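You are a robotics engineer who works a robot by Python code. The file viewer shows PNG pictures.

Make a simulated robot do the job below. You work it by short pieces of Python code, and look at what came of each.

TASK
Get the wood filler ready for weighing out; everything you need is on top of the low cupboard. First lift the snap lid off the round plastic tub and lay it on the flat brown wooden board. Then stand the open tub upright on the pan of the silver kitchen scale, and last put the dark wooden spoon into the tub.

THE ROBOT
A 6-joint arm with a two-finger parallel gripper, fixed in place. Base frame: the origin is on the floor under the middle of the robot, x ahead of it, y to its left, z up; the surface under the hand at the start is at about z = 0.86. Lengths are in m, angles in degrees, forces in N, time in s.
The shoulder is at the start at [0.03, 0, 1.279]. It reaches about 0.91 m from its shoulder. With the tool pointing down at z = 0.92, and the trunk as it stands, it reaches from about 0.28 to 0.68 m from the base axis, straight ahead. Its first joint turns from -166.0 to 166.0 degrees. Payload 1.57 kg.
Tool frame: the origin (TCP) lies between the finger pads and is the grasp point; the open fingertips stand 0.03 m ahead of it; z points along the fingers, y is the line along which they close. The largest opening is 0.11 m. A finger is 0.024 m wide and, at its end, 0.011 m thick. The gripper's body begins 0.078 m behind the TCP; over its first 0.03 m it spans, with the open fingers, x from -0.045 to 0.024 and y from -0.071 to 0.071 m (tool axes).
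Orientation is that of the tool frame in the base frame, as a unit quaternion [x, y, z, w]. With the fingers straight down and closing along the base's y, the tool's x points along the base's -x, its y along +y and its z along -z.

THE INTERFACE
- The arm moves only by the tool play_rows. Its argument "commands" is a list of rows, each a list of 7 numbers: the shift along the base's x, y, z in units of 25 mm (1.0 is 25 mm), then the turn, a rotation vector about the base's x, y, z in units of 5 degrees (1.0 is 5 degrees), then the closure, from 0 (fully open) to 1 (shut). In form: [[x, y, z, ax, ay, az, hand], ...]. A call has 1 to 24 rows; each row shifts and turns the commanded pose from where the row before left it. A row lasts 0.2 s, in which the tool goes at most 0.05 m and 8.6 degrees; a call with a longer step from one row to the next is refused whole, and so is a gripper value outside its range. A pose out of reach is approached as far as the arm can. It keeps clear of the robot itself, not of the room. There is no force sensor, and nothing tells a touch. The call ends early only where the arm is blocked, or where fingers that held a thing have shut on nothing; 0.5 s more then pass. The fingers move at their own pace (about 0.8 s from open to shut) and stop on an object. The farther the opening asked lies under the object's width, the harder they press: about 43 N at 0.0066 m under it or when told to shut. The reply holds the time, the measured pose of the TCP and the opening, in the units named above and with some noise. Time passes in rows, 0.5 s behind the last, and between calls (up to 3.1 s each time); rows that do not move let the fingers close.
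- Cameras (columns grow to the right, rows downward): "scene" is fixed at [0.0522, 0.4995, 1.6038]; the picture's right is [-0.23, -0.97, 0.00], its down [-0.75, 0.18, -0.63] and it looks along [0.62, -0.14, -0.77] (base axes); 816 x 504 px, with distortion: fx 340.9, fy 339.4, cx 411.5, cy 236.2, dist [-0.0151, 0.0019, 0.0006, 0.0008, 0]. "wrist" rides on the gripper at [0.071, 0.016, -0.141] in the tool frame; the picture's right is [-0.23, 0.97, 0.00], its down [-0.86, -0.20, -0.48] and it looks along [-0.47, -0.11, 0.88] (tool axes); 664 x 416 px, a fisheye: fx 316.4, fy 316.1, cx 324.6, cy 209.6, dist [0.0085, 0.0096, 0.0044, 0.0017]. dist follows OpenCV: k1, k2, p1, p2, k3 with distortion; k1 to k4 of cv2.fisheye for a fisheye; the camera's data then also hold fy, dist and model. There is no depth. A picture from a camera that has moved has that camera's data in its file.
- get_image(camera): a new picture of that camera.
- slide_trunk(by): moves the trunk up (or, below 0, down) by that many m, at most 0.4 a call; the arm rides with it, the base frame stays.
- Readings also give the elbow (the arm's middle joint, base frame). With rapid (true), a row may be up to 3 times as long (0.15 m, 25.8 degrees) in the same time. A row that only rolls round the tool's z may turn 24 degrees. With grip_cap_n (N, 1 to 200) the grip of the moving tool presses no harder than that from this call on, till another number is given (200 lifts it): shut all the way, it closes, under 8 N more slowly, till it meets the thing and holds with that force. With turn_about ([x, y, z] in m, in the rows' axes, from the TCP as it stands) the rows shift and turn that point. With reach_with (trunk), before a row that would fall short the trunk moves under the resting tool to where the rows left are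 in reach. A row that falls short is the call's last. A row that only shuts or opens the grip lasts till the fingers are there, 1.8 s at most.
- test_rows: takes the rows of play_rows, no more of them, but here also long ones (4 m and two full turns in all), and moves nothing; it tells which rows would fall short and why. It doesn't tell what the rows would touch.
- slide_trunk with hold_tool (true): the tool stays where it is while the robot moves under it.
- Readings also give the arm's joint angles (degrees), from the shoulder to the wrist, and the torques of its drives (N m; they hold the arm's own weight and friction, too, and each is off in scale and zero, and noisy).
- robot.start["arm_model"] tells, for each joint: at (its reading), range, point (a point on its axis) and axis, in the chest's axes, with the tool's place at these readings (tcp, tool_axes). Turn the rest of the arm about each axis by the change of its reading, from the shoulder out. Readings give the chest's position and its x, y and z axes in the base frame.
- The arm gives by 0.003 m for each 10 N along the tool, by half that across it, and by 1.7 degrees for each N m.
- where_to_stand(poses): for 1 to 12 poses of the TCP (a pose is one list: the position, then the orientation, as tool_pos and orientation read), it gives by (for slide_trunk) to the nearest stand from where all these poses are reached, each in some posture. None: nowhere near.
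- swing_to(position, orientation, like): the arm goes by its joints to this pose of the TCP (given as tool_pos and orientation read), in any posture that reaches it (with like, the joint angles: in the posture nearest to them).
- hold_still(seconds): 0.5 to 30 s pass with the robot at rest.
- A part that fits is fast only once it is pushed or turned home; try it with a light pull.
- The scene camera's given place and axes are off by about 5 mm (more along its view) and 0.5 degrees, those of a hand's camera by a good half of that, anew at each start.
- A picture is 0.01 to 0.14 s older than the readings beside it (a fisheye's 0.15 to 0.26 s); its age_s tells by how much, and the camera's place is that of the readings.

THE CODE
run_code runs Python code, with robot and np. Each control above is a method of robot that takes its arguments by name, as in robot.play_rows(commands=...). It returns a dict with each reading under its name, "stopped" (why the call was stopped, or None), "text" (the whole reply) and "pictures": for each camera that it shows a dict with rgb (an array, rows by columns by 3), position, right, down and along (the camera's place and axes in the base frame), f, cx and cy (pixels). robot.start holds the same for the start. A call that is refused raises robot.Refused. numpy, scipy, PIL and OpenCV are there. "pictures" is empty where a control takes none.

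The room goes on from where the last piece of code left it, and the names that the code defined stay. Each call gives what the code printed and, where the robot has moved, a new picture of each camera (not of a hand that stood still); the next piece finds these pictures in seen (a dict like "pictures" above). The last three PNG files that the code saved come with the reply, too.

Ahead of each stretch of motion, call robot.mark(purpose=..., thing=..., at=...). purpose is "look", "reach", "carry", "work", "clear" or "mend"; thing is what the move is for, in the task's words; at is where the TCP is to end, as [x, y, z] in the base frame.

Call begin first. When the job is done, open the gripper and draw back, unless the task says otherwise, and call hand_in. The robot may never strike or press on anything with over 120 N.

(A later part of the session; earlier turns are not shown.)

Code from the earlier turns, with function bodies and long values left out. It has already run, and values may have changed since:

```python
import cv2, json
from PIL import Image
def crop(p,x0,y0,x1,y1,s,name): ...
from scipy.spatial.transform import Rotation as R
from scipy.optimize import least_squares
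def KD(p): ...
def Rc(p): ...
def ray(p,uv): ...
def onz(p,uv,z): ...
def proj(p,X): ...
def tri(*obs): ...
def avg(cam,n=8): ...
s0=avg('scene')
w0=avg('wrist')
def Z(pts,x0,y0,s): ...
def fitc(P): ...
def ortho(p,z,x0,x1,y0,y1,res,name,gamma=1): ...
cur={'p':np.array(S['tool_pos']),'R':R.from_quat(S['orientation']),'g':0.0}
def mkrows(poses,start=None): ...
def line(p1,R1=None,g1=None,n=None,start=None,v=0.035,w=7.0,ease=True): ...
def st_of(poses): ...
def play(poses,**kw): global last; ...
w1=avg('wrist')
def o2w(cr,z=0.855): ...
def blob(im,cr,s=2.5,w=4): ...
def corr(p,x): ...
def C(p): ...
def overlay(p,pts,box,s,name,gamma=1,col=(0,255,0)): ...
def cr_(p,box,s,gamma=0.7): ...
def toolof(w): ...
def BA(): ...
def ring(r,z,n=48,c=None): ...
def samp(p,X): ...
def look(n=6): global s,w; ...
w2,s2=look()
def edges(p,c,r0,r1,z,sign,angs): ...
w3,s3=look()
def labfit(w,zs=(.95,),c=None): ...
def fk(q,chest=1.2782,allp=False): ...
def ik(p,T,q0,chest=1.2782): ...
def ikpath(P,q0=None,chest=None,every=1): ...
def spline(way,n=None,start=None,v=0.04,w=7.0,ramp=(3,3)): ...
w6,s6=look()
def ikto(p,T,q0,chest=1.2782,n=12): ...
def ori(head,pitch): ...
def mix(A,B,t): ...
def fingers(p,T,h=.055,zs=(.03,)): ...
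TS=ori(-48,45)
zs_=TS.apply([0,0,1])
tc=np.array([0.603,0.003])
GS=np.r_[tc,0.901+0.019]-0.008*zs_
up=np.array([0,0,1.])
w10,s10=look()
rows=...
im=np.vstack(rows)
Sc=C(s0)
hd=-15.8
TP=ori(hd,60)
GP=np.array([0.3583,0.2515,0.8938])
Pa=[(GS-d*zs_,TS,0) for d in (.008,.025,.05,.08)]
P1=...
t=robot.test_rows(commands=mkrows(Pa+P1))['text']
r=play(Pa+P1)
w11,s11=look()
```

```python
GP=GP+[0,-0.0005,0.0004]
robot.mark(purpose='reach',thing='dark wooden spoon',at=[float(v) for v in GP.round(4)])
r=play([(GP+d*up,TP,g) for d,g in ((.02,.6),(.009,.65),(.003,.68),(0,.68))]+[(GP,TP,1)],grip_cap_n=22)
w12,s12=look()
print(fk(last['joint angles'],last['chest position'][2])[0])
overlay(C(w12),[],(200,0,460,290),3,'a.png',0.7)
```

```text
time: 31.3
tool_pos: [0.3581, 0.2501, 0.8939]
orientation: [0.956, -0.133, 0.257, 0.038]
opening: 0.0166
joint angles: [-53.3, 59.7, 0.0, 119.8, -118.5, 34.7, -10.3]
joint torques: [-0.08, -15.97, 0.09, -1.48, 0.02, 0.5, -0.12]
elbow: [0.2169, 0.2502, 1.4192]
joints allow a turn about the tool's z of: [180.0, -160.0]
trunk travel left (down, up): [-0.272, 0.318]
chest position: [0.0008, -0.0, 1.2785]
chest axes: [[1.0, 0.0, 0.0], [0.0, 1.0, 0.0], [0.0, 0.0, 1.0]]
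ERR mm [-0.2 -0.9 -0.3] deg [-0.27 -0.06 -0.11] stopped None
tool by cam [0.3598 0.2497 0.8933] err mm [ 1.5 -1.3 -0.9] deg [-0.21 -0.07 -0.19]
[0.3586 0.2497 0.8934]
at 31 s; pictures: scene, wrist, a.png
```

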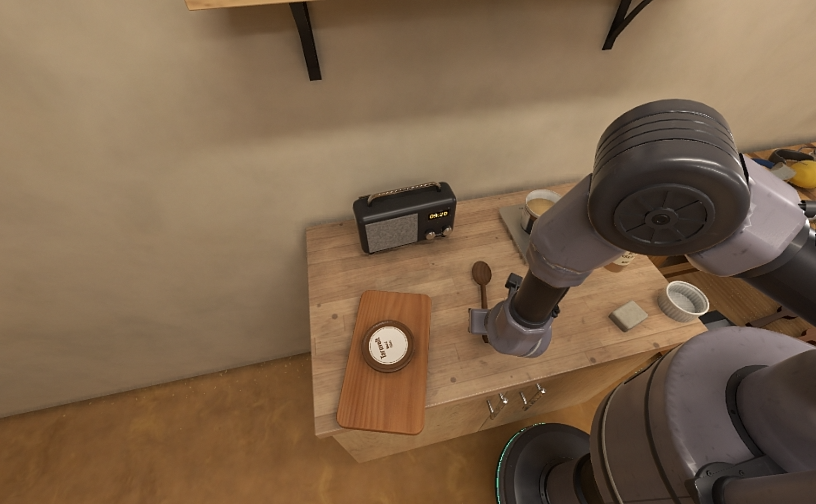

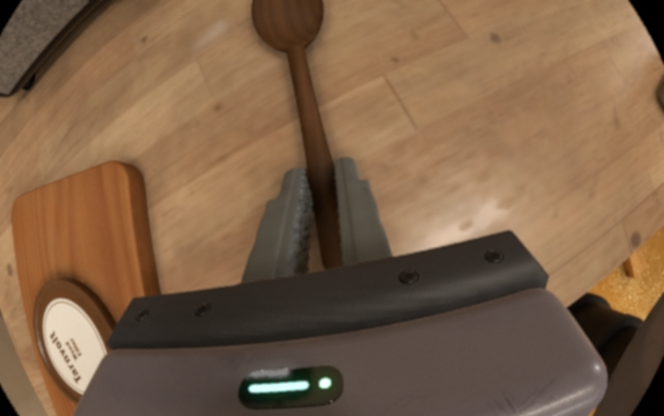

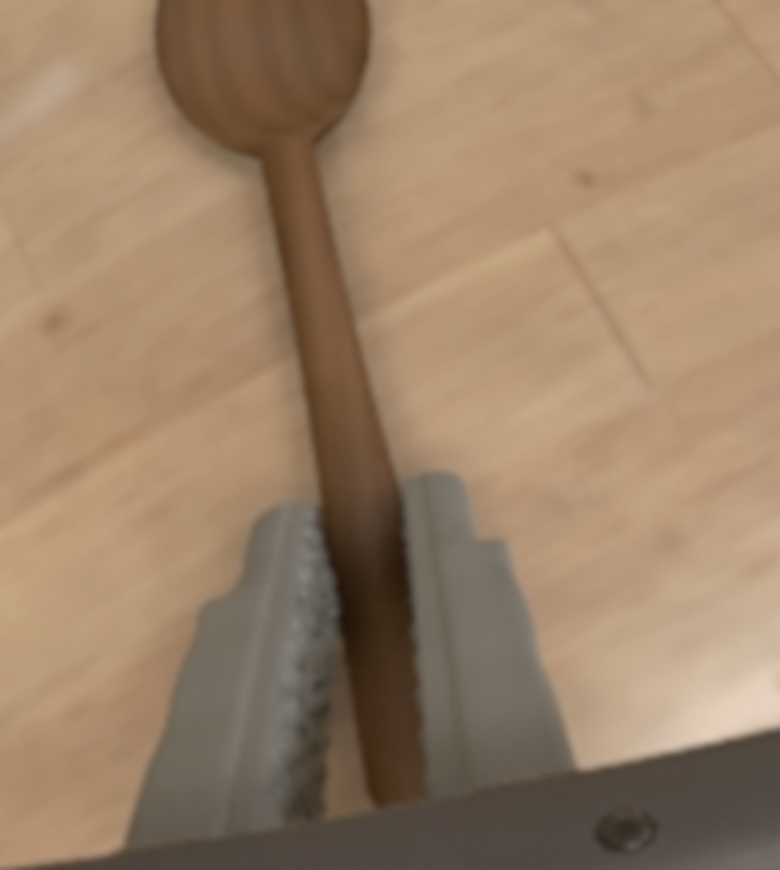

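```python
print('tip',tri((C(s0),Z([(103,405)],460,180,5)),(C(w0),Z([(657,310)],380,0,4))))
print('bowl c',tri((C(s0),Z([(217,182)],460,255,10)),(C(w0),Z([(666,232)],380,0,4)),(C(w11),Z([(290,90)],200,0,3))))
pg=np.array([0.3586,0.2499,0.8935])
SPW={'end':[0.318,0.2625,0.863],'mid_under':[0.403,0.238,0.864],'neck':[0.456,0.2225,0.872],'bot':[0.492,0.2125,0.860],'tip':[0.528,0.2025,0.873]}
SPT={k:TP.inv().apply(np.array(v)-pg) for k,v in SPW.items()};print(SPT)
def spoonpose(h,phi,along,z):
    T=ori(h,60+phi);e=np.array([np.cos(np.radians(h)),np.sin(np.radians(h))])
    return np.r_[tc+along*e,z]-T.apply(SPT['tip']),T
for h in (-50,-75):
    pA,TA=spoonpose(h,48,0.03,0.975);print(h,pA)
    P=spline([(GP+0.035*up,TP,1),([0.385,0.225,1.03],mix(TP,TA,.2),1),([0.48,0.14,1.125],mix(TP,TA,.65),1),(pA+0.012*up,mix(TP,TA,.98),1),(pA,TA,1)],ramp=(2,3),w=7)
    ikpath(P)
    print(np.array([np.r_[p+T.apply(SPT['tip']),p+T.apply(SPT['bot'])] for p,T,g in P]).round(3))
```

```text
tip (array([0.5294, 0.2018, 0.8716]), [0.0003, 0.0003])
bowl c (array([0.4929, 0.2116, 0.8684]), [0.0015, 0.0005, 0.0019])
{'end': array([-0.0521, -0.0011,  0.0052]), 'mid_under': array([ 0.0251, -0.0006,  0.0485]), 'neck': array([ 0.0769, -0.0002,  0.0692]), 'bot': array([ 0.1032, -0.0003,  0.0983]), 'tip': array([ 0.1421, -0.0005,  0.1057])}
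-50 [0.556  0.0582 1.1194]
0 [0.358 0.251 0.907] 1.0 [ -53.   57.  121. -117.   34.  -12.] 0.0
1 [0.358 0.251 0.933] 1.0 [ -53.   53.  123. -112.   33.  -16.] 0.0
2 [0.364 0.245 0.971] 1.0 [ -50.   45.  125. -100.   28.  -27.] 0.0
3 [0.375 0.234 1.007] 1.0 [-46.  38. 126. -84.  24. -45.] 0.0
4 [0.39  0.221 1.039] 1.0 [-41.  33. 124. -59.  23. -71.] 0.0
5 [0.409 0.204 1.069] 1.0 [ -34.   29.  121.  -34.   27. -100.] 0.0
6 [0.431 0.185 1.095] 1.0 [ -28.   27.  116.  -20.   34. -120.] 0.0
7 [0.456 0.163 1.115] 1.0 [ -21.   28.  109.  -13.   44. -134.] 0.0
8 [0.482 0.138 1.125] 1.0 [ -15.   31.  101.  -10.   54. -144.] 0.0
9 [0.509 0.11  1.128] 1.0 [ -10.   35.   93.   -9.   63. -151.] 0.0
10 [0.535 0.081 1.13 ] 1.0 [  -5.   41.   83.  -10.   73. -156.] 0.0
11 [0.553 0.062 1.131] 1.0 [  -1.   45.   75.  -11.   82. -160.] 0.0
12 [0.556 0.058 1.129] 1.0 [  -0.   48.   71.  -11.   86. -161.] 0.0
13 [0.556 0.058 1.119] 1.0 [  -0.   49.   71.  -11.   86. -161.] 0.0
[[ 0.528  0.204  0.887  0.492  0.214  0.874]
 [ 0.527  0.203  0.912  0.491  0.213  0.899]
 [ 0.53   0.192  0.939  0.493  0.204  0.929]
 [ 0.537  0.175  0.965  0.501  0.189  0.957]
 [ 0.545  0.156  0.985  0.51   0.171  0.98 ]
 [ 0.556  0.133  1.     0.52   0.151  0.998]
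 [ 0.568  0.109  1.012  0.534  0.129  1.013]
 [ 0.582  0.084  1.019  0.549  0.106  1.024]
 [ 0.595  0.057  1.015  0.564  0.08   1.024]
 [ 0.61   0.028  1.007  0.581  0.053  1.019]
 [ 0.624 -0.     1.     0.597  0.025  1.015]
 [ 0.629 -0.018  0.993  0.605  0.008  1.01 ]
 [ 0.624 -0.02   0.986  0.601  0.006  1.005]
 [ 0.622 -0.02   0.975  0.6    0.006  0.994]]
-75 [0.5837 0.0729 1.1194]
0 [0.358 0.251 0.907] 1.0 [ -53.   57.  121. -117.   34.  -12.] 0.0
1 [0.358 0.251 0.934] 1.0 [ -53.   52.  123. -112.   33.  -16.] 0.0
2 [0.364 0.245 0.973] 1.0 [-50.  45. 125. -99.  28. -26.] 0.0
3 [0.376 0.234 1.009] 1.0 [-46.  38. 126. -83.  25. -41.] 0.0
4 [0.39 0.22 1.04] 1.0 [-41.  33. 125. -61.  23. -63.] 0.0
5 [0.406 0.205 1.067] 1.0 [-35.  29. 122. -40.  25. -85.] 0.0
6 [0.425 0.187 1.091] 1.0 [ -29.   27.  119.  -24.   31. -103.] 0.0
7 [0.447 0.167 1.11 ] 1.0 [ -23.   26.  114.  -15.   37. -116.] 0.0
8 [0.47  0.148 1.123] 1.0 [ -18.   28.  108.   -9.   45. -124.] 0.0
9 [0.496 0.128 1.127] 1.0 [ -13.   31.  101.   -6.   52. -129.] 0.0
10 [0.53  0.106 1.129] 1.0 [  -8.   36.   92.   -5.   60. -133.] 0.0
11 [0.563 0.085 1.131] 1.0 [  -4.   42.   81.   -5.   70. -136.] 0.0
12 [0.581 0.075 1.131] 1.0 [  -1.   46.   74.   -5.   76. -137.] 0.0
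13 [0.584 0.073 1.129] 1.0 [  -0.   47.   72.   -4.   79. -136.] 0.0
14 [0.584 0.073 1.119] 1.0 [  -0.   48.   72.   -3.   78. -136.] 0.0
[[ 0.528  0.204  0.887  0.492  0.214  0.874]
 [ 0.527  0.202  0.912  0.491  0.213  0.9  ]
 [ 0.528  0.186  0.942  0.493  0.199  0.931]
 [ 0.534  0.165  0.968  0.499  0.181  0.96 ]
 [ 0.54   0.141  0.987  0.506  0.161  0.982]
 [ 0.545  0.116  1.001  0.512  0.139  0.998]
 [ 0.551  0.091  1.012  0.521  0.116  1.012]
 [ 0.559  0.066  1.019  0.531  0.094  1.023]
 [ 0.567  0.042  1.019  0.542  0.073  1.026]
 [ 0.578  0.021  1.012  0.556  0.053  1.022]
 [ 0.596 -0.001  1.005  0.578  0.032  1.017]
 [ 0.614 -0.02   0.998  0.599  0.014  1.013]
 [ 0.619 -0.028  0.992  0.607  0.006  1.009]
 [ 0.613 -0.027  0.986  0.604  0.007  1.005]
 [ 0.611 -0.026  0.975  0.602  0.007  0.994]]
at 31 s; pictures: none, as the robot has not moved
```

```python
SPT['tip']=TP.inv().apply(np.array([0.529,0.2021,0.872])-pg)
HH=-68
pA,TA=spoonpose(HH,46,0.022,0.955);print(pA)
P=spline([(GP+0.035*up,TP,1),([0.385,0.225,1.025],mix(TP,TA,.2),1),([0.475,0.145,1.112],mix(TP,TA,.62),1),(pA+[-0.006,0.004,0.02],mix(TP,TA,.97),1),(pA,TA,1)],ramp=(2,3),w=6.5,v=0.034)
print(np.array([np.r_[p,p+T.apply(SPT['tip']),np.linalg.norm((p+T.apply(SPT['tip']))[:2]-tc)] for p,T,g in P]).round(3))
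t=robot.test_rows(commands=mkrows(P))['text'];print(t);assert 'every row is in reach' in t
pF,TF=spoonpose(HH,46,0.042,0.886)
robot.mark(purpose='carry',thing='dark wooden spoon',at=[float(v) for v in pF.round(4)])
r=play(P)
def show():
    w,s=look();p,T=toolof(w);sp=[p+T.apply(v) for v in SPT.values()]
    overlay(C(w),np.vstack([sp,ring(.055,.968,c=tc)]),(180,0,480,290),3,'a.png',0.7)
    overlay(C(s),np.vstack([sp,ring(.055,.968,c=tc)]),(470,130,620,275),7,'b.png',0.7)
    return w,s
w13,s13=show()
```

```text
[0.5706 0.0821 1.0972]
[[ 0.358  0.251  0.905  0.529  0.203  0.884  0.214]
 [ 0.358  0.251  0.927  0.529  0.203  0.906  0.214]
 [ 0.362  0.248  0.959  0.529  0.192  0.93   0.203]
 [ 0.37   0.239  0.99   0.533  0.176  0.952  0.187]
 [ 0.382  0.228  1.018  0.539  0.158  0.972  0.167]
 [ 0.396  0.215  1.044  0.544  0.136  0.986  0.145]
 [ 0.412  0.199  1.067  0.552  0.112  0.998  0.121]
 [ 0.431  0.182  1.087  0.56   0.089  1.007  0.096]
 [ 0.453  0.163  1.104  0.57   0.065  1.012  0.07 ]
 [ 0.475  0.145  1.112  0.578  0.043  1.009  0.047]
 [ 0.499  0.128  1.114  0.589  0.024  1.     0.025]
 [ 0.526  0.11   1.116  0.601  0.006  0.992  0.004]
 [ 0.551  0.095  1.117  0.61  -0.008  0.984  0.013]
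 [ 0.564  0.087  1.117  0.611 -0.014  0.978  0.019]
 [ 0.569  0.083  1.105  0.611 -0.017  0.964  0.021]
 [ 0.571  0.082  1.097  0.611 -0.017  0.955  0.022]]
every row is in reach
time: 35.0
tool_pos: [0.5701, 0.0816, 1.0973]
orientation: [0.821, -0.554, -0.114, -0.077]
opening: 0.0166
joint angles: [-2.0, 48.8, 0.0, 75.0, -3.8, 73.8, -139.1]
joint torques: [-0.65, -19.32, 0.44, -7.36, 0.2, 0.08, -0.1]
elbow: [0.3134, 0.0085, 1.4804]
joints allow a turn about the tool's z of: [310.0, -30.0]
trunk travel left (down, up): [-0.272, 0.318]
chest position: [0.0006, -0.0, 1.2785]
chest axes: [[1.0, 0.0, 0.0002], [0.0, 1.0, 0.0], [-0.0002, 0.0, 1.0]]
ERR mm [-0.5 -0.5  0.1] deg [-0.17 -0.08 -0.02] stopped None
tool by cam [0.5709 0.0813 1.0981] err mm [ 0.3 -0.8  0.8] deg [-0.22 -0.11 -0.06]
at 35 s; pictures: scene, wrist, a.png, b.png
```

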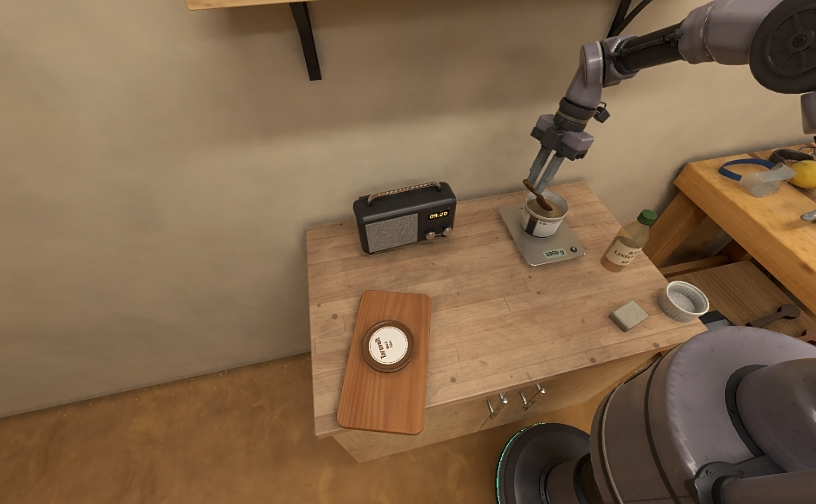

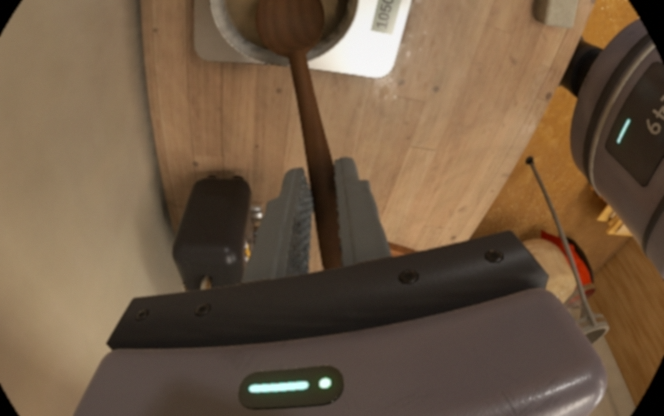

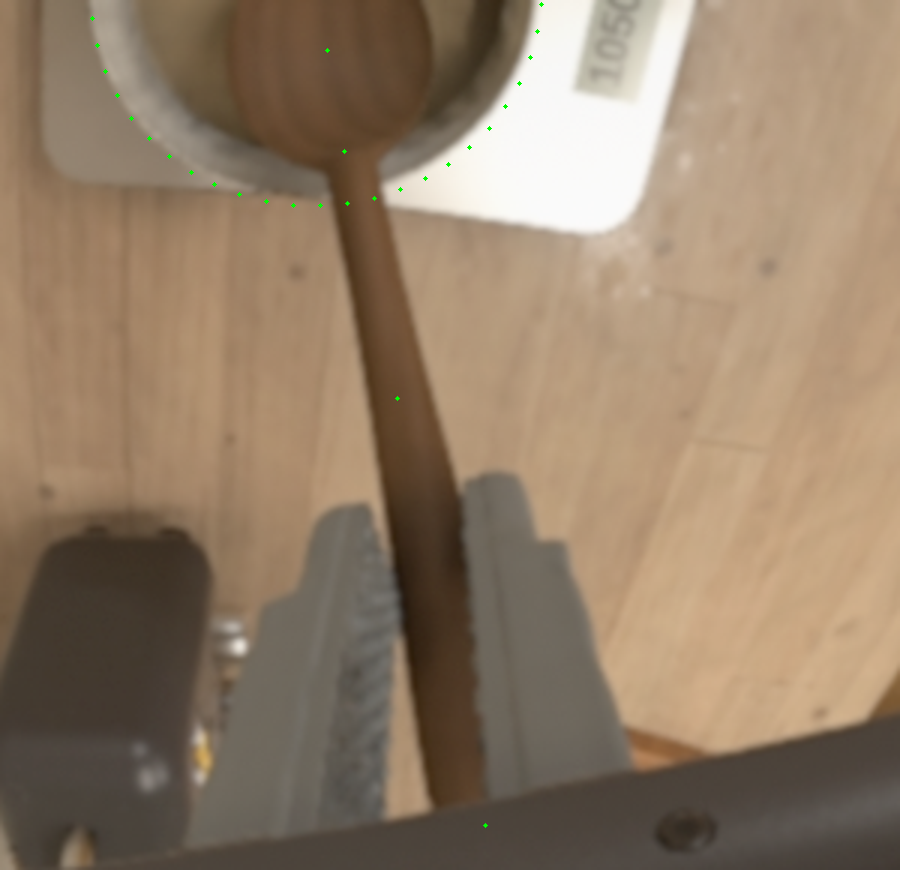

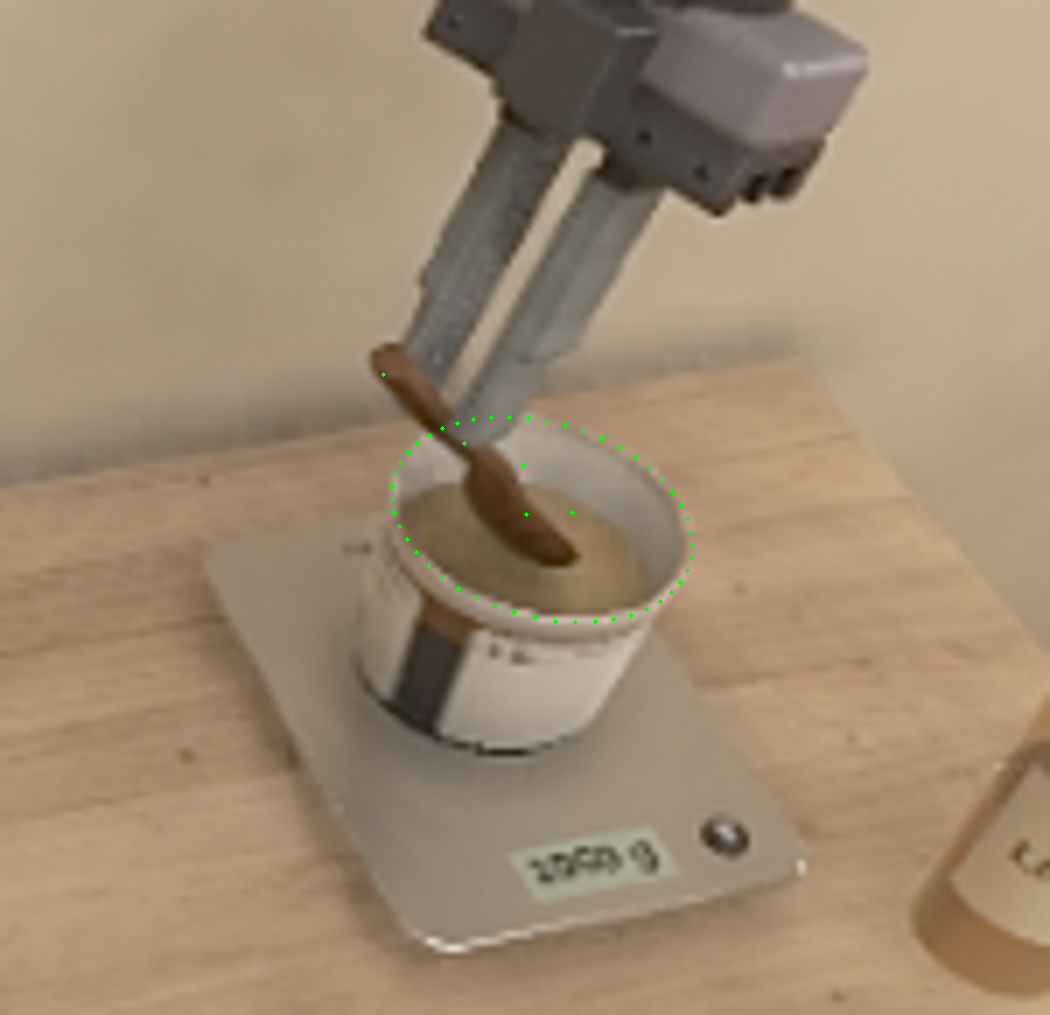

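```python
piv=np.array([-0.008,0,0.027])
def spts(x): return {k:R.from_rotvec(np.radians([0,x[0],0])).apply(v-piv)+piv+[0,x[1]*(v-piv)[0],0] for k,v in SPT.items()}
def fitsp(w,s,ob):
    p,T=toolof(w)
    def f(x):
        Q=spts(x);return np.concatenate([proj(C(v),p+T.apply(Q[k]))[0]-uv for v,k,uv in ob])
    r_=least_squares(f,[0,0]);Q=spts(r_.x);print(r_.x,r_.fun.round(1))
    e=np.array([np.cos(np.radians(HH)),np.sin(np.radians(HH))]);n=np.array([-e[1],e[0]])
    for k,v in Q.items():
        X=p+T.apply(v);print(k,X,'along',round((X[:2]-tc)@e,4),'side',round((X[:2]-tc)@n,4))
    return r_.x
xs=fitsp(w13,s13,[(s13,'tip',Z([(579,557)],470,130,7)[0]),(s13,'end',Z([(383,352)],470,130,7)[0]),(w13,'neck',Z([(354,158)],180,0,3)[0])])
p,T=toolof(w13)
overlay(C(s13),[p+T.apply(v) for v in spts(xs).values()],(510,165,580,245),13,'a.png',0.7)
overlay(C(s13),ring(.0505,.938,c=tc),(510,165,580,245),13,'b.png',0.7)
```

```text
[-3.2025  0.0286] [-2.2 -2.7  0.4  1.7  1.7  0.2]
end [0.5546 0.1282 1.1092] along -0.1342 side 0.002
mid_under [0.5741 0.0727 1.0431] along -0.0754 side -0.0007
neck [0.5881 0.0327 1.0067] along -0.0331 side -0.0027
bot [0.5934 0.0181 0.9707] along -0.0176 side -0.0033
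tip [ 0.6052 -0.0141  0.9496] along 0.0166 side -0.0043
at 35 s; pictures: a.png, b.png
```

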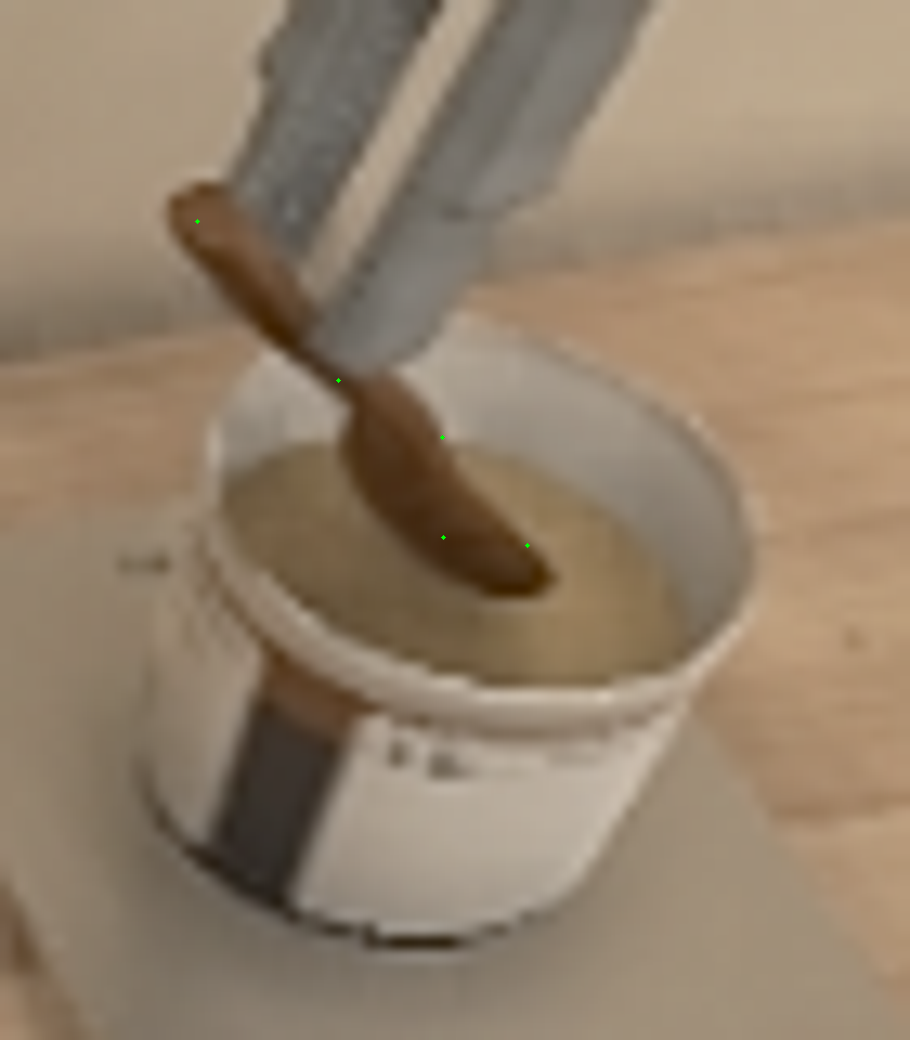

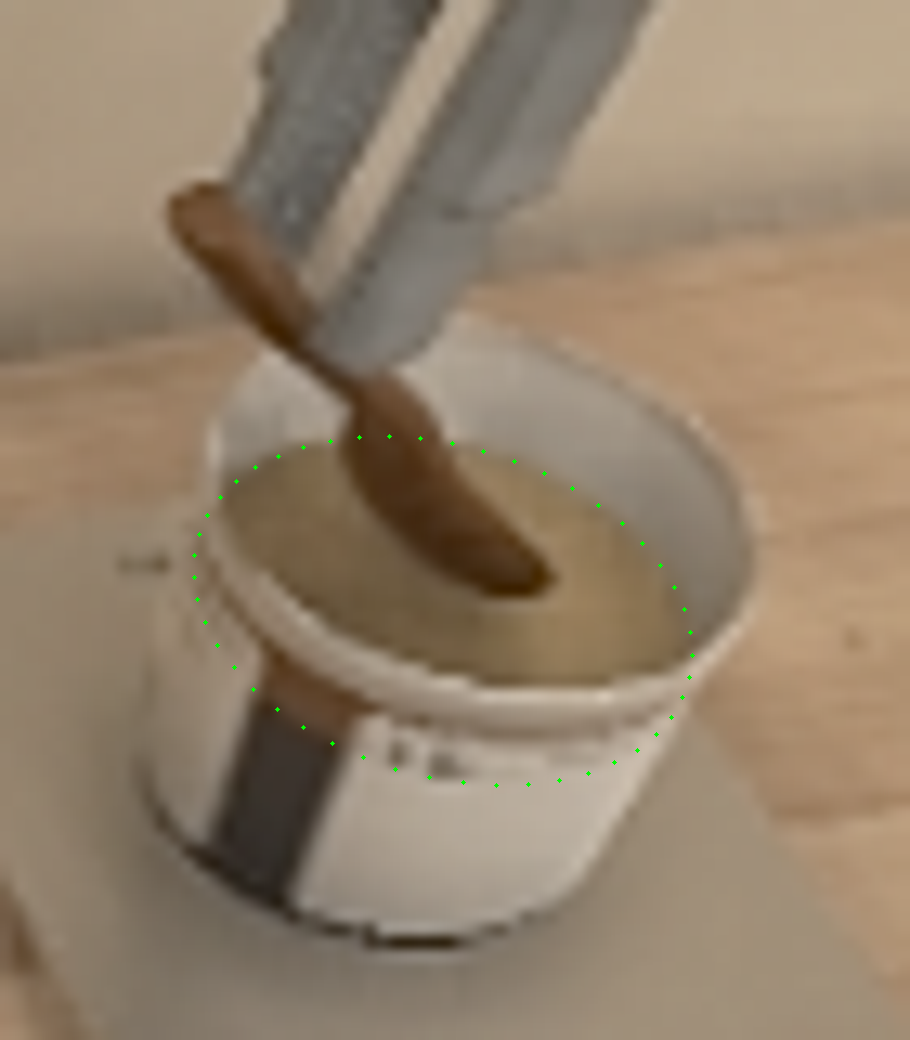

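```python
E0=np.array([0.318,0.2625,0.0]);ax=np.array([0.529-0.318,0.2021-0.2625,0]);L=np.linalg.norm(ax);ax/=L;sd_=np.cross(up,ax)
def model():
    parts=[];a=np.linspace(0,2*np.pi,24,endpoint=False)
    bowl=[E0+(L-0.038+0.038*k*np.cos(t))*ax+0.025*k*np.sin(t)*sd_+(0.872-0.0125*np.sqrt(1-k*k))*up for k in (1,.95,.85,.7,.4,0.01) for t in a];parts.append(np.array(bowl))
    secs=[(0,.007,.863,.0025),(.012,.0105,.8638,.0035),(.05,.009,.866,.0035),(.1,.0062,.869,.003),(.146,.0055,.871,.003)]
    rr=[np.array([E0+s_*ax+w_*np.cos(t)*sd_+(z+h*np.sin(t))*up for t in a]) for s_,w_,z,h in secs]
    parts+=[np.vstack(rr[i:i+2]) for i in range(len(rr)-1)]
    return [TP.inv().apply(q-pg) for q in parts]
MOD=model();axT=TP.inv().apply(ax+0.055*up);upT=TP.inv().apply(up)
def xf(x,V):
    Rr=R.from_rotvec(np.radians([0,x[0],0]))*R.from_rotvec(np.radians(x[1])*upT)*R.from_rotvec(np.radians(x[2])*axT)
    return Rr.apply(np.array(V)-piv)+piv+x[3]*0.001*upT+[0,x[4]*.001,0]
def sil(v,box,sc,p,T,x):
    m=np.zeros(((box[3]-box[1])*sc,(box[2]-box[0])*sc),np.uint8)
    for q in MOD:
        u=(proj(v,p+T.apply(xf(x,q)))-box[:2]+.5)*sc-.5
        cv2.fillConvexPoly(m,cv2.convexHull((u*16).astype(np.int32)),255,cv2.LINE_AA,4)
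    return m/255.
def drawsil(v,box,sc,p,T,x):
    im=cr_(v,box,sc);m=(sil(v,box,sc,p,T,x)>.5).astype(np.uint8)
    cv2.drawContours(im,cv2.findContours(m,cv2.RETR_LIST,cv2.CHAIN_APPROX_NONE)[0],-1,(0,255,0),1);return im
sb=(510,165,580,245);wb=(180,0,480,290)
es=Z([(168,212),(180,188),(205,181),(225,190),(185,255),(240,305),(300,355),(348,400),(342,450),(360,495),(410,545),(470,588),(520,598),(555,580),(525,538),(465,483),(435,415),(400,375)],510,165,13)
ew=Z([(229,50),(238,5),(242,105),(280,150),(326,168),(380,152),(415,115),(432,55),(420,5),(345,270),(402,270),(370,400),(440,400)],180,0,3)
from scipy.ndimage import distance_transform_edt as edt
def sdist(v,uv,p,T,x):
    d=[]
    for q in MOD:
        h=cv2.convexHull(proj(v,p+T.apply(xf(x,q))).astype(np.float32));d.append([cv2.pointPolygonTest(h,(float(a),float(b)),True) for a,b in uv])
    return np.max(d,0)
def fit2(w,s,ew,es,x0):
    p,T=toolof(w);Wc,Sc=C(w),C(s)
    r_=least_squares(lambda x:np.r_[sdist(Sc,es,p,T,x-100)*2,sdist(Wc,ew,p,T,x-100),(x[3:]-100)*.5],np.array(x0)+100.,diff_step=1e-3);return r_.x-100,r_.cost
def report(w,x,pose=None):
    p,T=pose or toolof(w);e=np.array([np.cos(np.radians(HH)),np.sin(np.radians(HH))]);n=np.array([-e[1],e[0]])
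    for k,v in SPT.items():
        X=p+T.apply(xf(x,v));print(k,X,'along',round((X[:2]-tc)@e,4),'side',round((X[:2]-tc)@n,4))
    B=p+T.apply(xf(x,MOD[0]));print('bowl lowest',B[:,2].min().round(4),'max r',np.linalg.norm(B[:,:2]-tc,axis=1).max().round(4))
best=None
for r0 in (-20,0,20):
    x,c=fit2(w13,s13,ew,es,[-7,1,r0,0,0]);print(x,c)
    if best is None or c<best[1]:best=(x,c)
xs=best[0];p,T=toolof(w13);report(w13,xs)
Image.fromarray(drawsil(C(s13),sb,13,p,T,xs)).save('a.png');Image.fromarray(drawsil(C(w13),wb,3,p,T,xs)).save('b.png')
```

```text
[-4.8386 -0.0869 -1.1543  0.1087  0.5225] 37.814497412291125
[-4.873  -0.1437  0.796  -0.0209  0.4748] 37.10136083777202
[-4.8435 -0.1521  1.2011 -0.0544  0.4745] 37.125717755087
end [0.5535 0.1267 1.1102] along -0.1332 side 0.0004
mid_under [0.5742 0.0737 1.0424] along -0.0763 side -0.0003
neck [0.5889 0.0352 1.0048] along -0.0351 side -0.001
bot [0.5946 0.0219 0.9683] along -0.0207 side -0.0007
tip [ 0.607  -0.0093  0.9462] along 0.013 side -0.0009
bowl lowest 0.9452 max r 0.0371
at 35 s; pictures: a.png, b.png
```

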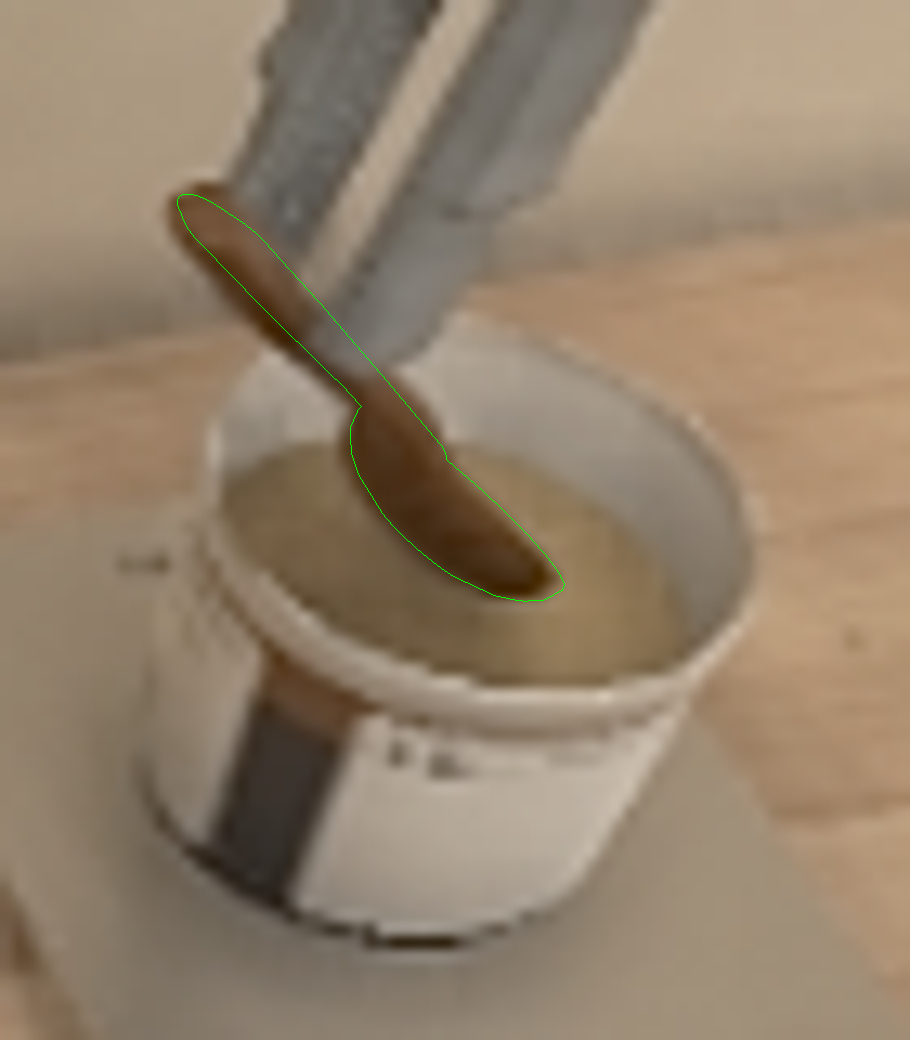

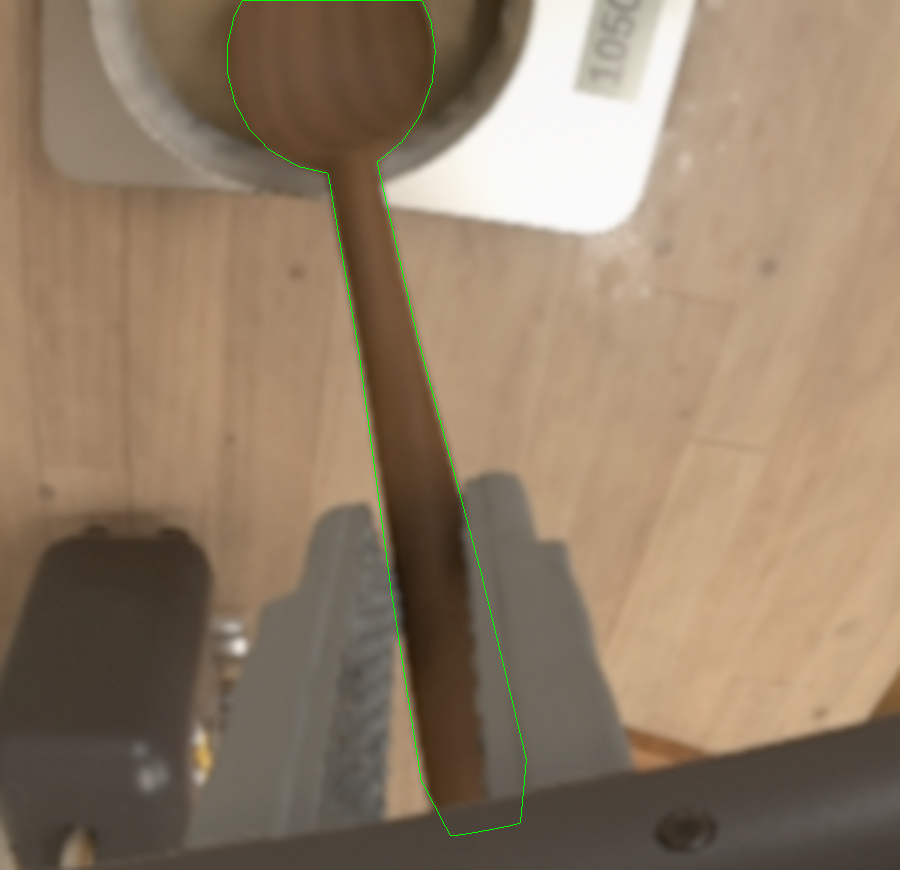

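```python
def spoonpose2(phi,along,z,x):
    T=ori(HH,60+phi+x[0]);e=np.array([np.cos(np.radians(HH)),np.sin(np.radians(HH))])
    return np.r_[tc+along*e,z]-T.apply(xf(x,SPT['tip'])),T
pB,TB=spoonpose2(50,0.028,0.924,xs);pF,TF=spoonpose2(47,0.042,0.886,xs);print(pB,pF)
robot.mark(purpose='carry',thing='dark wooden spoon',at=[float(v) for v in pF.round(4)])
r=play(line(pB,TB,n=4))
def show():
    w,s=look();p,T=toolof(w)
    Image.fromarray(drawsil(C(s),(500,165,590,270),10,p,T,xs)).save('a.png');Image.fromarray(drawsil(C(w),wb,3,p,T,xs)).save('b.png');report(w,xs)
    return w,s
w14,s14=show()
```

```text
[0.5767 0.0692 1.0747] [0.5791 0.0635 1.0313]
time: 36.1
tool_pos: [0.5775, 0.069, 1.0742]
orientation: [0.822, -0.554, -0.109, -0.074]
opening: 0.0166
joint angles: [-1.0, 51.6, 0.0, 74.0, -3.6, 71.7, -139.6]
joint torques: [-0.62, -21.12, 0.28, -6.78, 0.24, 0.16, -0.06]
elbow: [0.3207, 0.0053, 1.4657]
joints allow a turn about the tool's z of: [310.0, -30.0]
trunk travel left (down, up): [-0.272, 0.318]
chest position: [0.0011, -0.0001, 1.2784]
chest axes: [[1.0, 0.0, -0.0002], [0.0, 1.0, 0.0001], [0.0002, -0.0001, 1.0]]
ERR mm [ 0.8 -0.2 -0.5] deg [ 0.03 -0.04  0.04] stopped None
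tool by cam [0.5769 0.0684 1.0738] err mm [ 0.2 -0.9 -0.9] deg [ 0.   -0.1  -0.13]
end [0.5594 0.1138 1.0854] along -0.1191 side 0.0011
mid_under [0.5805 0.0601 1.0183] along -0.0614 side 0.0005
neck [0.5954 0.0212 0.9812] along -0.0198 side -0.0002
bot [0.6012 0.0076 0.9449] along -0.0049 side 0.0001
tip [ 0.6137 -0.0239  0.9232] along 0.029 side -0.0001
bowl lowest 0.9221 max r 0.029
at 36 s; pictures: scene, wrist, a.png, b.png
```

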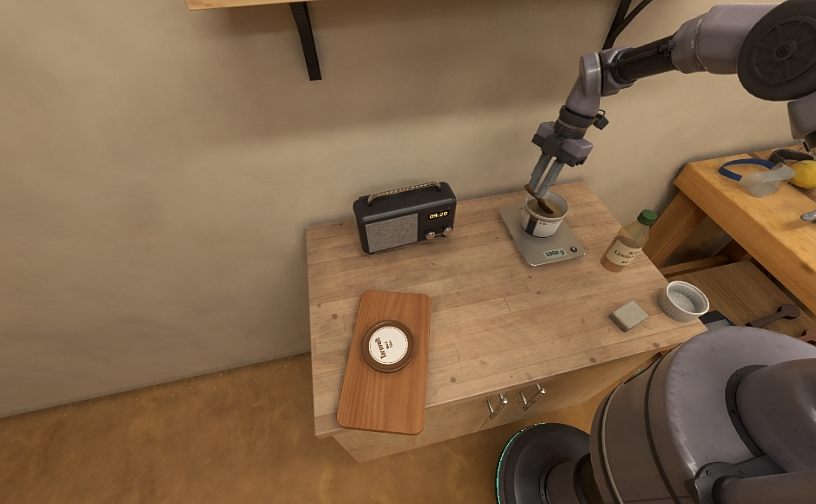

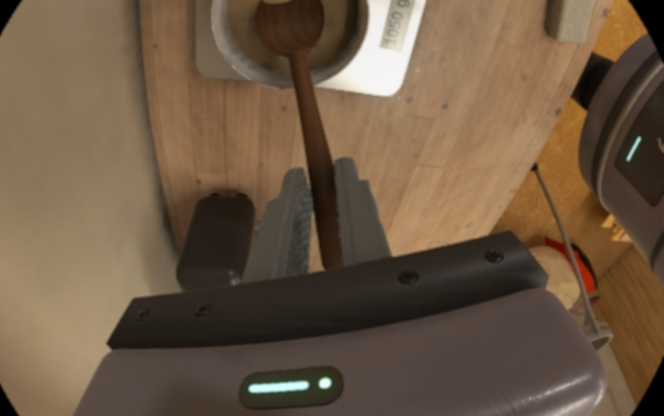

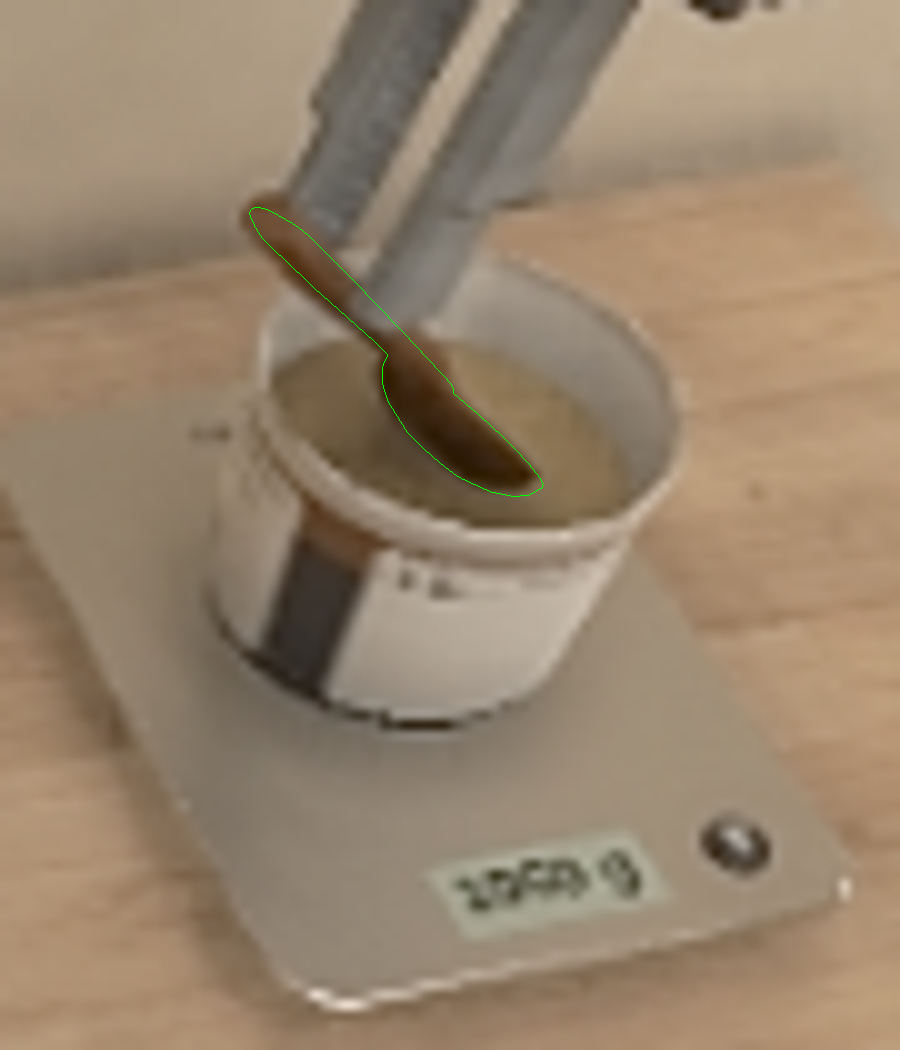

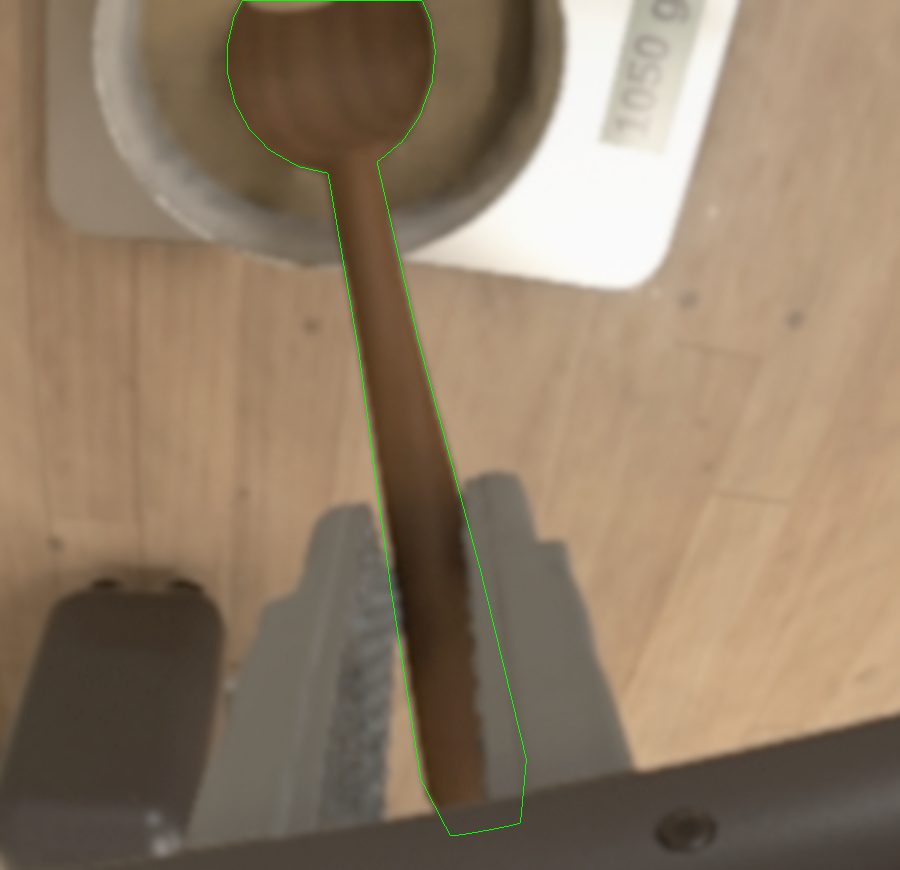

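```python
e2=np.array([np.cos(np.radians(HH)),np.sin(np.radians(HH))])
def rimgap(p,T,x):
    U=np.array([TP.inv().apply(E0+s_*ax+z*up-pg) for s_,z in ((.05,.862),(.1,.8655))]);X=p+T.apply(xf(x,U))
    a=np.c_[(X[:,:2]-tc)@e2,X[:,2]];d=a[1]-a[0];d/=np.linalg.norm(d);v=np.array([-0.053,0.9685])-a[0];return -(d[0]*v[1]-d[1]*v[0])
for phi in (46,47,48,49):
    print(phi,rimgap(*spoonpose2(phi,0.041,0.884,xs),xs))
pF,TF=spoonpose2(47,0.040,0.8855,xs)
robot.mark(purpose='carry',thing='dark wooden spoon',at=[float(v) for v in pF.round(4)])
r=play(line(pF,TF,n=6))
w15,s15=show();print(rimgap(*toolof(w15),xs))
```

```text
46 0.001951884079923586
47 0.004157804414499509
48 0.006363024362739996
49 0.008566872193286779
time: 37.7
tool_pos: [0.5787, 0.0651, 1.0308]
orientation: [0.824, -0.557, -0.088, -0.06]
opening: 0.0166
joint angles: [-1.8, 55.3, 0.0, 74.8, -3.4, 64.4, -136.4]
joint torques: [-0.56, -21.14, 0.17, -6.33, 0.26, 0.03, -0.1]
elbow: [0.3357, 0.0105, 1.4443]
joints allow a turn about the tool's z of: [300.0, -30.0]
trunk travel left (down, up): [-0.272, 0.318]
chest position: [0.0007, -0.0001, 1.2785]
chest axes: [[1.0, 0.0, 0.0001], [0.0, 1.0, 0.0001], [-0.0001, -0.0001, 1.0]]
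ERR mm [ 0.4 -0.2 -0. ] deg [ 0.11 -0.01 -0.12] stopped None
tool by cam [0.5797 0.0651 1.0296] err mm [ 1.4 -0.2 -1.2] deg [ 0.13 -0.06  0.03]
end [0.5619 0.111  1.0387] along -0.1156 side 0.0024
mid_under [0.5843 0.0544 0.9746] along -0.0546 side 0.0019
neck [0.6    0.0138 0.9396] along -0.0112 side 0.0013
bot [ 0.6066 -0.0015  0.9041] along 0.0055 side 0.0016
tip [ 0.6196 -0.0339  0.8841] along 0.0404 side 0.0015
bowl lowest 0.8828 max r 0.0405
0.004051837941366751
at 38 s; pictures: scene, wrist, a.png, b.png
```

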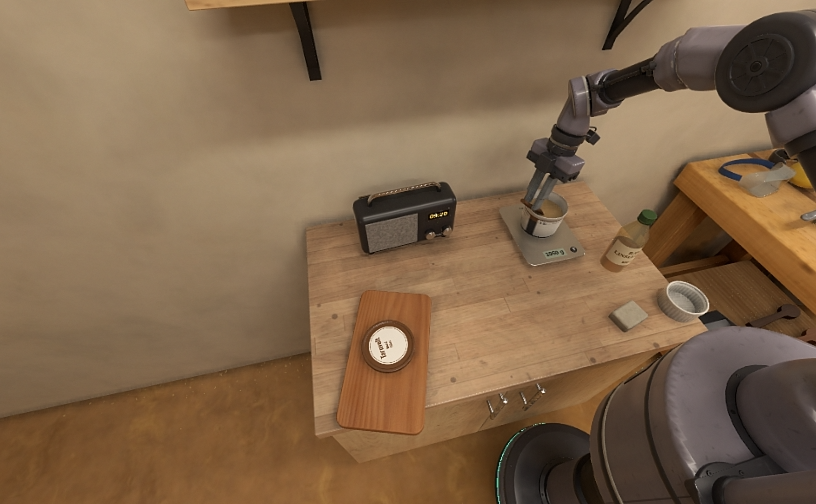

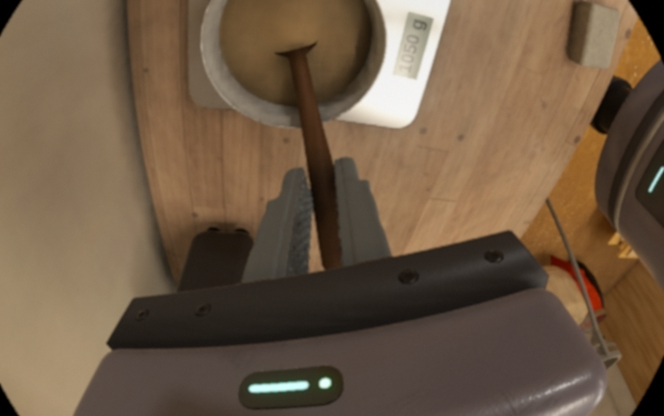

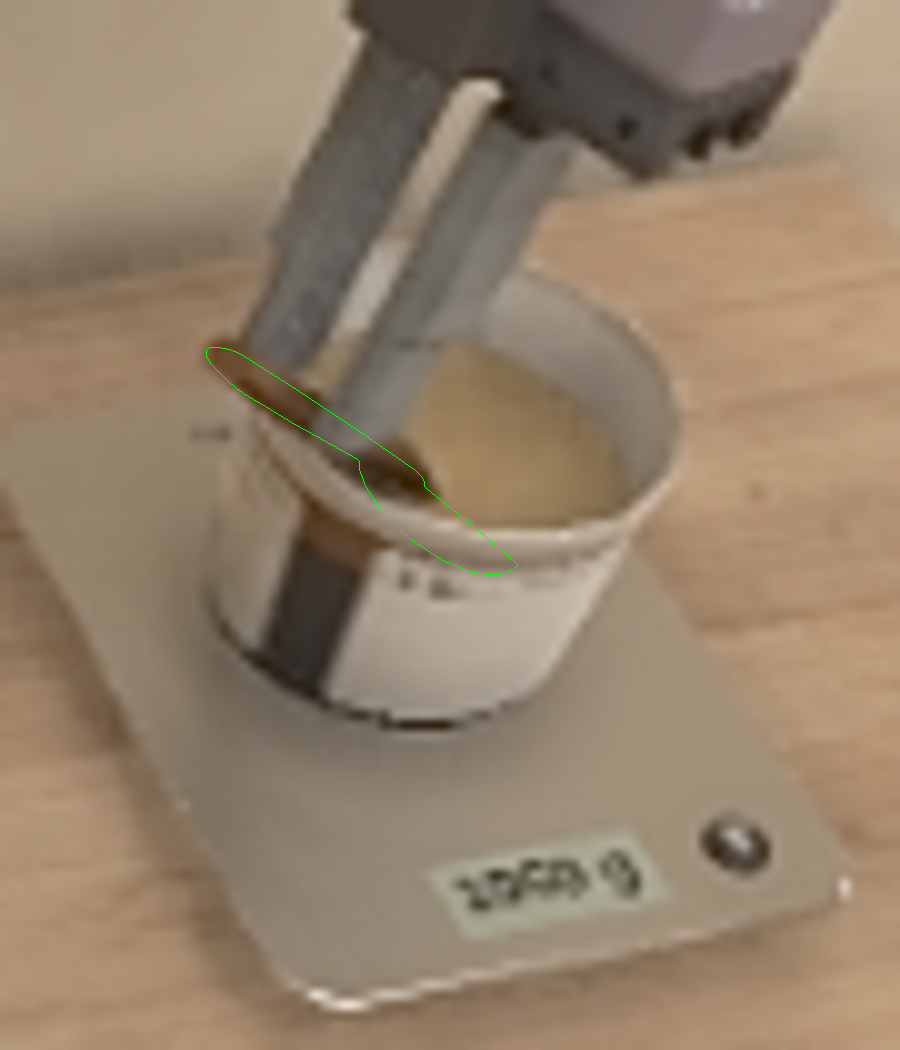

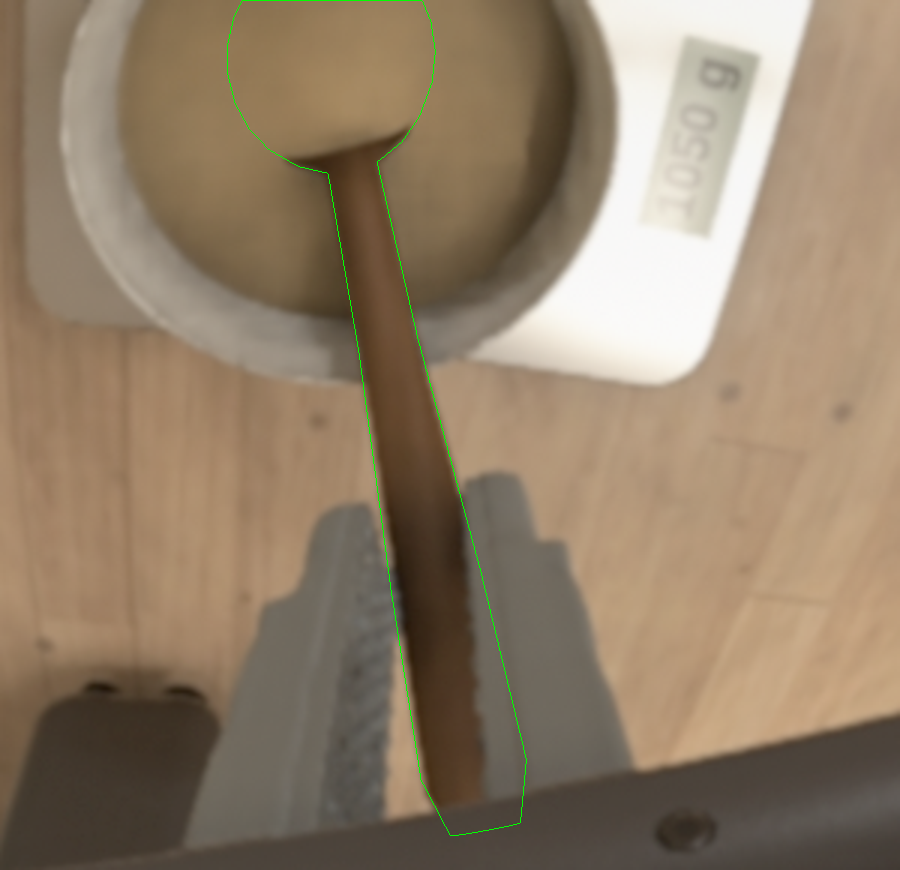

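```python
pG=pF+[0,0,-0.004]
robot.mark(purpose='carry',thing='dark wooden spoon',at=[float(v) for v in pG.round(4)])
r=play([(pF+[0,0,-0.0025],TF,1),(pG,TF,1)])
wa=avg('wrist',3);Image.fromarray(cr_(wa,(180,0,480,150),3)).save('c.png')
robot.mark(purpose='clear',thing='dark wooden spoon',at=[float(v) for v in pG.round(4)])
r=play([(pG,TF,0.6)])
w16,s16=show()
```

```text
time: 38.3
tool_pos: [0.5782, 0.0654, 1.0274]
orientation: [0.824, -0.556, -0.089, -0.06]
opening: 0.0166
joint angles: [-1.7, 55.6, 0.0, 74.9, -3.2, 63.9, -136.3]
joint torques: [-0.11, -20.46, 0.48, -6.73, 0.19, 0.2, -0.12]
elbow: [0.3328, 0.0087, 1.4416]
joints allow a turn about the tool's z of: [300.0, -30.0]
trunk travel left (down, up): [-0.272, 0.318]
chest position: [0.0008, -0.0, 1.2785]
chest axes: [[1.0, 0.0, 0.0], [0.0, 1.0, 0.0], [0.0, 0.0, 1.0]]
ERR mm [-0.1  0.1  0.6] deg [ 0.18  0.08 -0.02] stopped None
time: 39.1
tool_pos: [0.5782, 0.0654, 1.0273]
orientation: [0.824, -0.556, -0.089, -0.06]
opening: 0.0439
joint angles: [-1.7, 55.7, 0.0, 74.9, -3.2, 63.9, -136.3]
joint torques: [0.08, -20.93, 0.33, -6.57, 0.2, 0.15, -0.12]
elbow: [0.3328, 0.0087, 1.4416]
joints allow a turn about the tool's z of: [300.0, -30.0]
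trunk travel left (down, up): [-0.272, 0.318]
chest position: [0.0008, -0.0, 1.2785]
chest axes: [[1.0, 0.0, 0.0], [0.0, 1.0, 0.0], [0.0, 0.0, 1.0]]
ERR mm [-0.1  0.1  0.5] deg [ 0.18  0.08 -0.02] stopped None
tool by cam [0.5774 0.0646 1.0255] err mm [-0.9 -0.7 -1.4] deg [ 0.02  0.06 -0.01]
end [0.5596 0.1106 1.0345] along -0.116 side 0.0001
mid_under [0.5819 0.0537 0.9705] along -0.055 side -0.0006
neck [0.5975 0.0131 0.9355] along -0.0115 side -0.0013
bot [ 0.604  -0.0022  0.9   ] along 0.0052 side -0.0011
tip [ 0.6169 -0.0347  0.8801] along 0.0402 side -0.0012
bowl lowest 0.8788 max r 0.0402
at 39 s; pictures: scene, wrist, c.png, a.png, b.png
```

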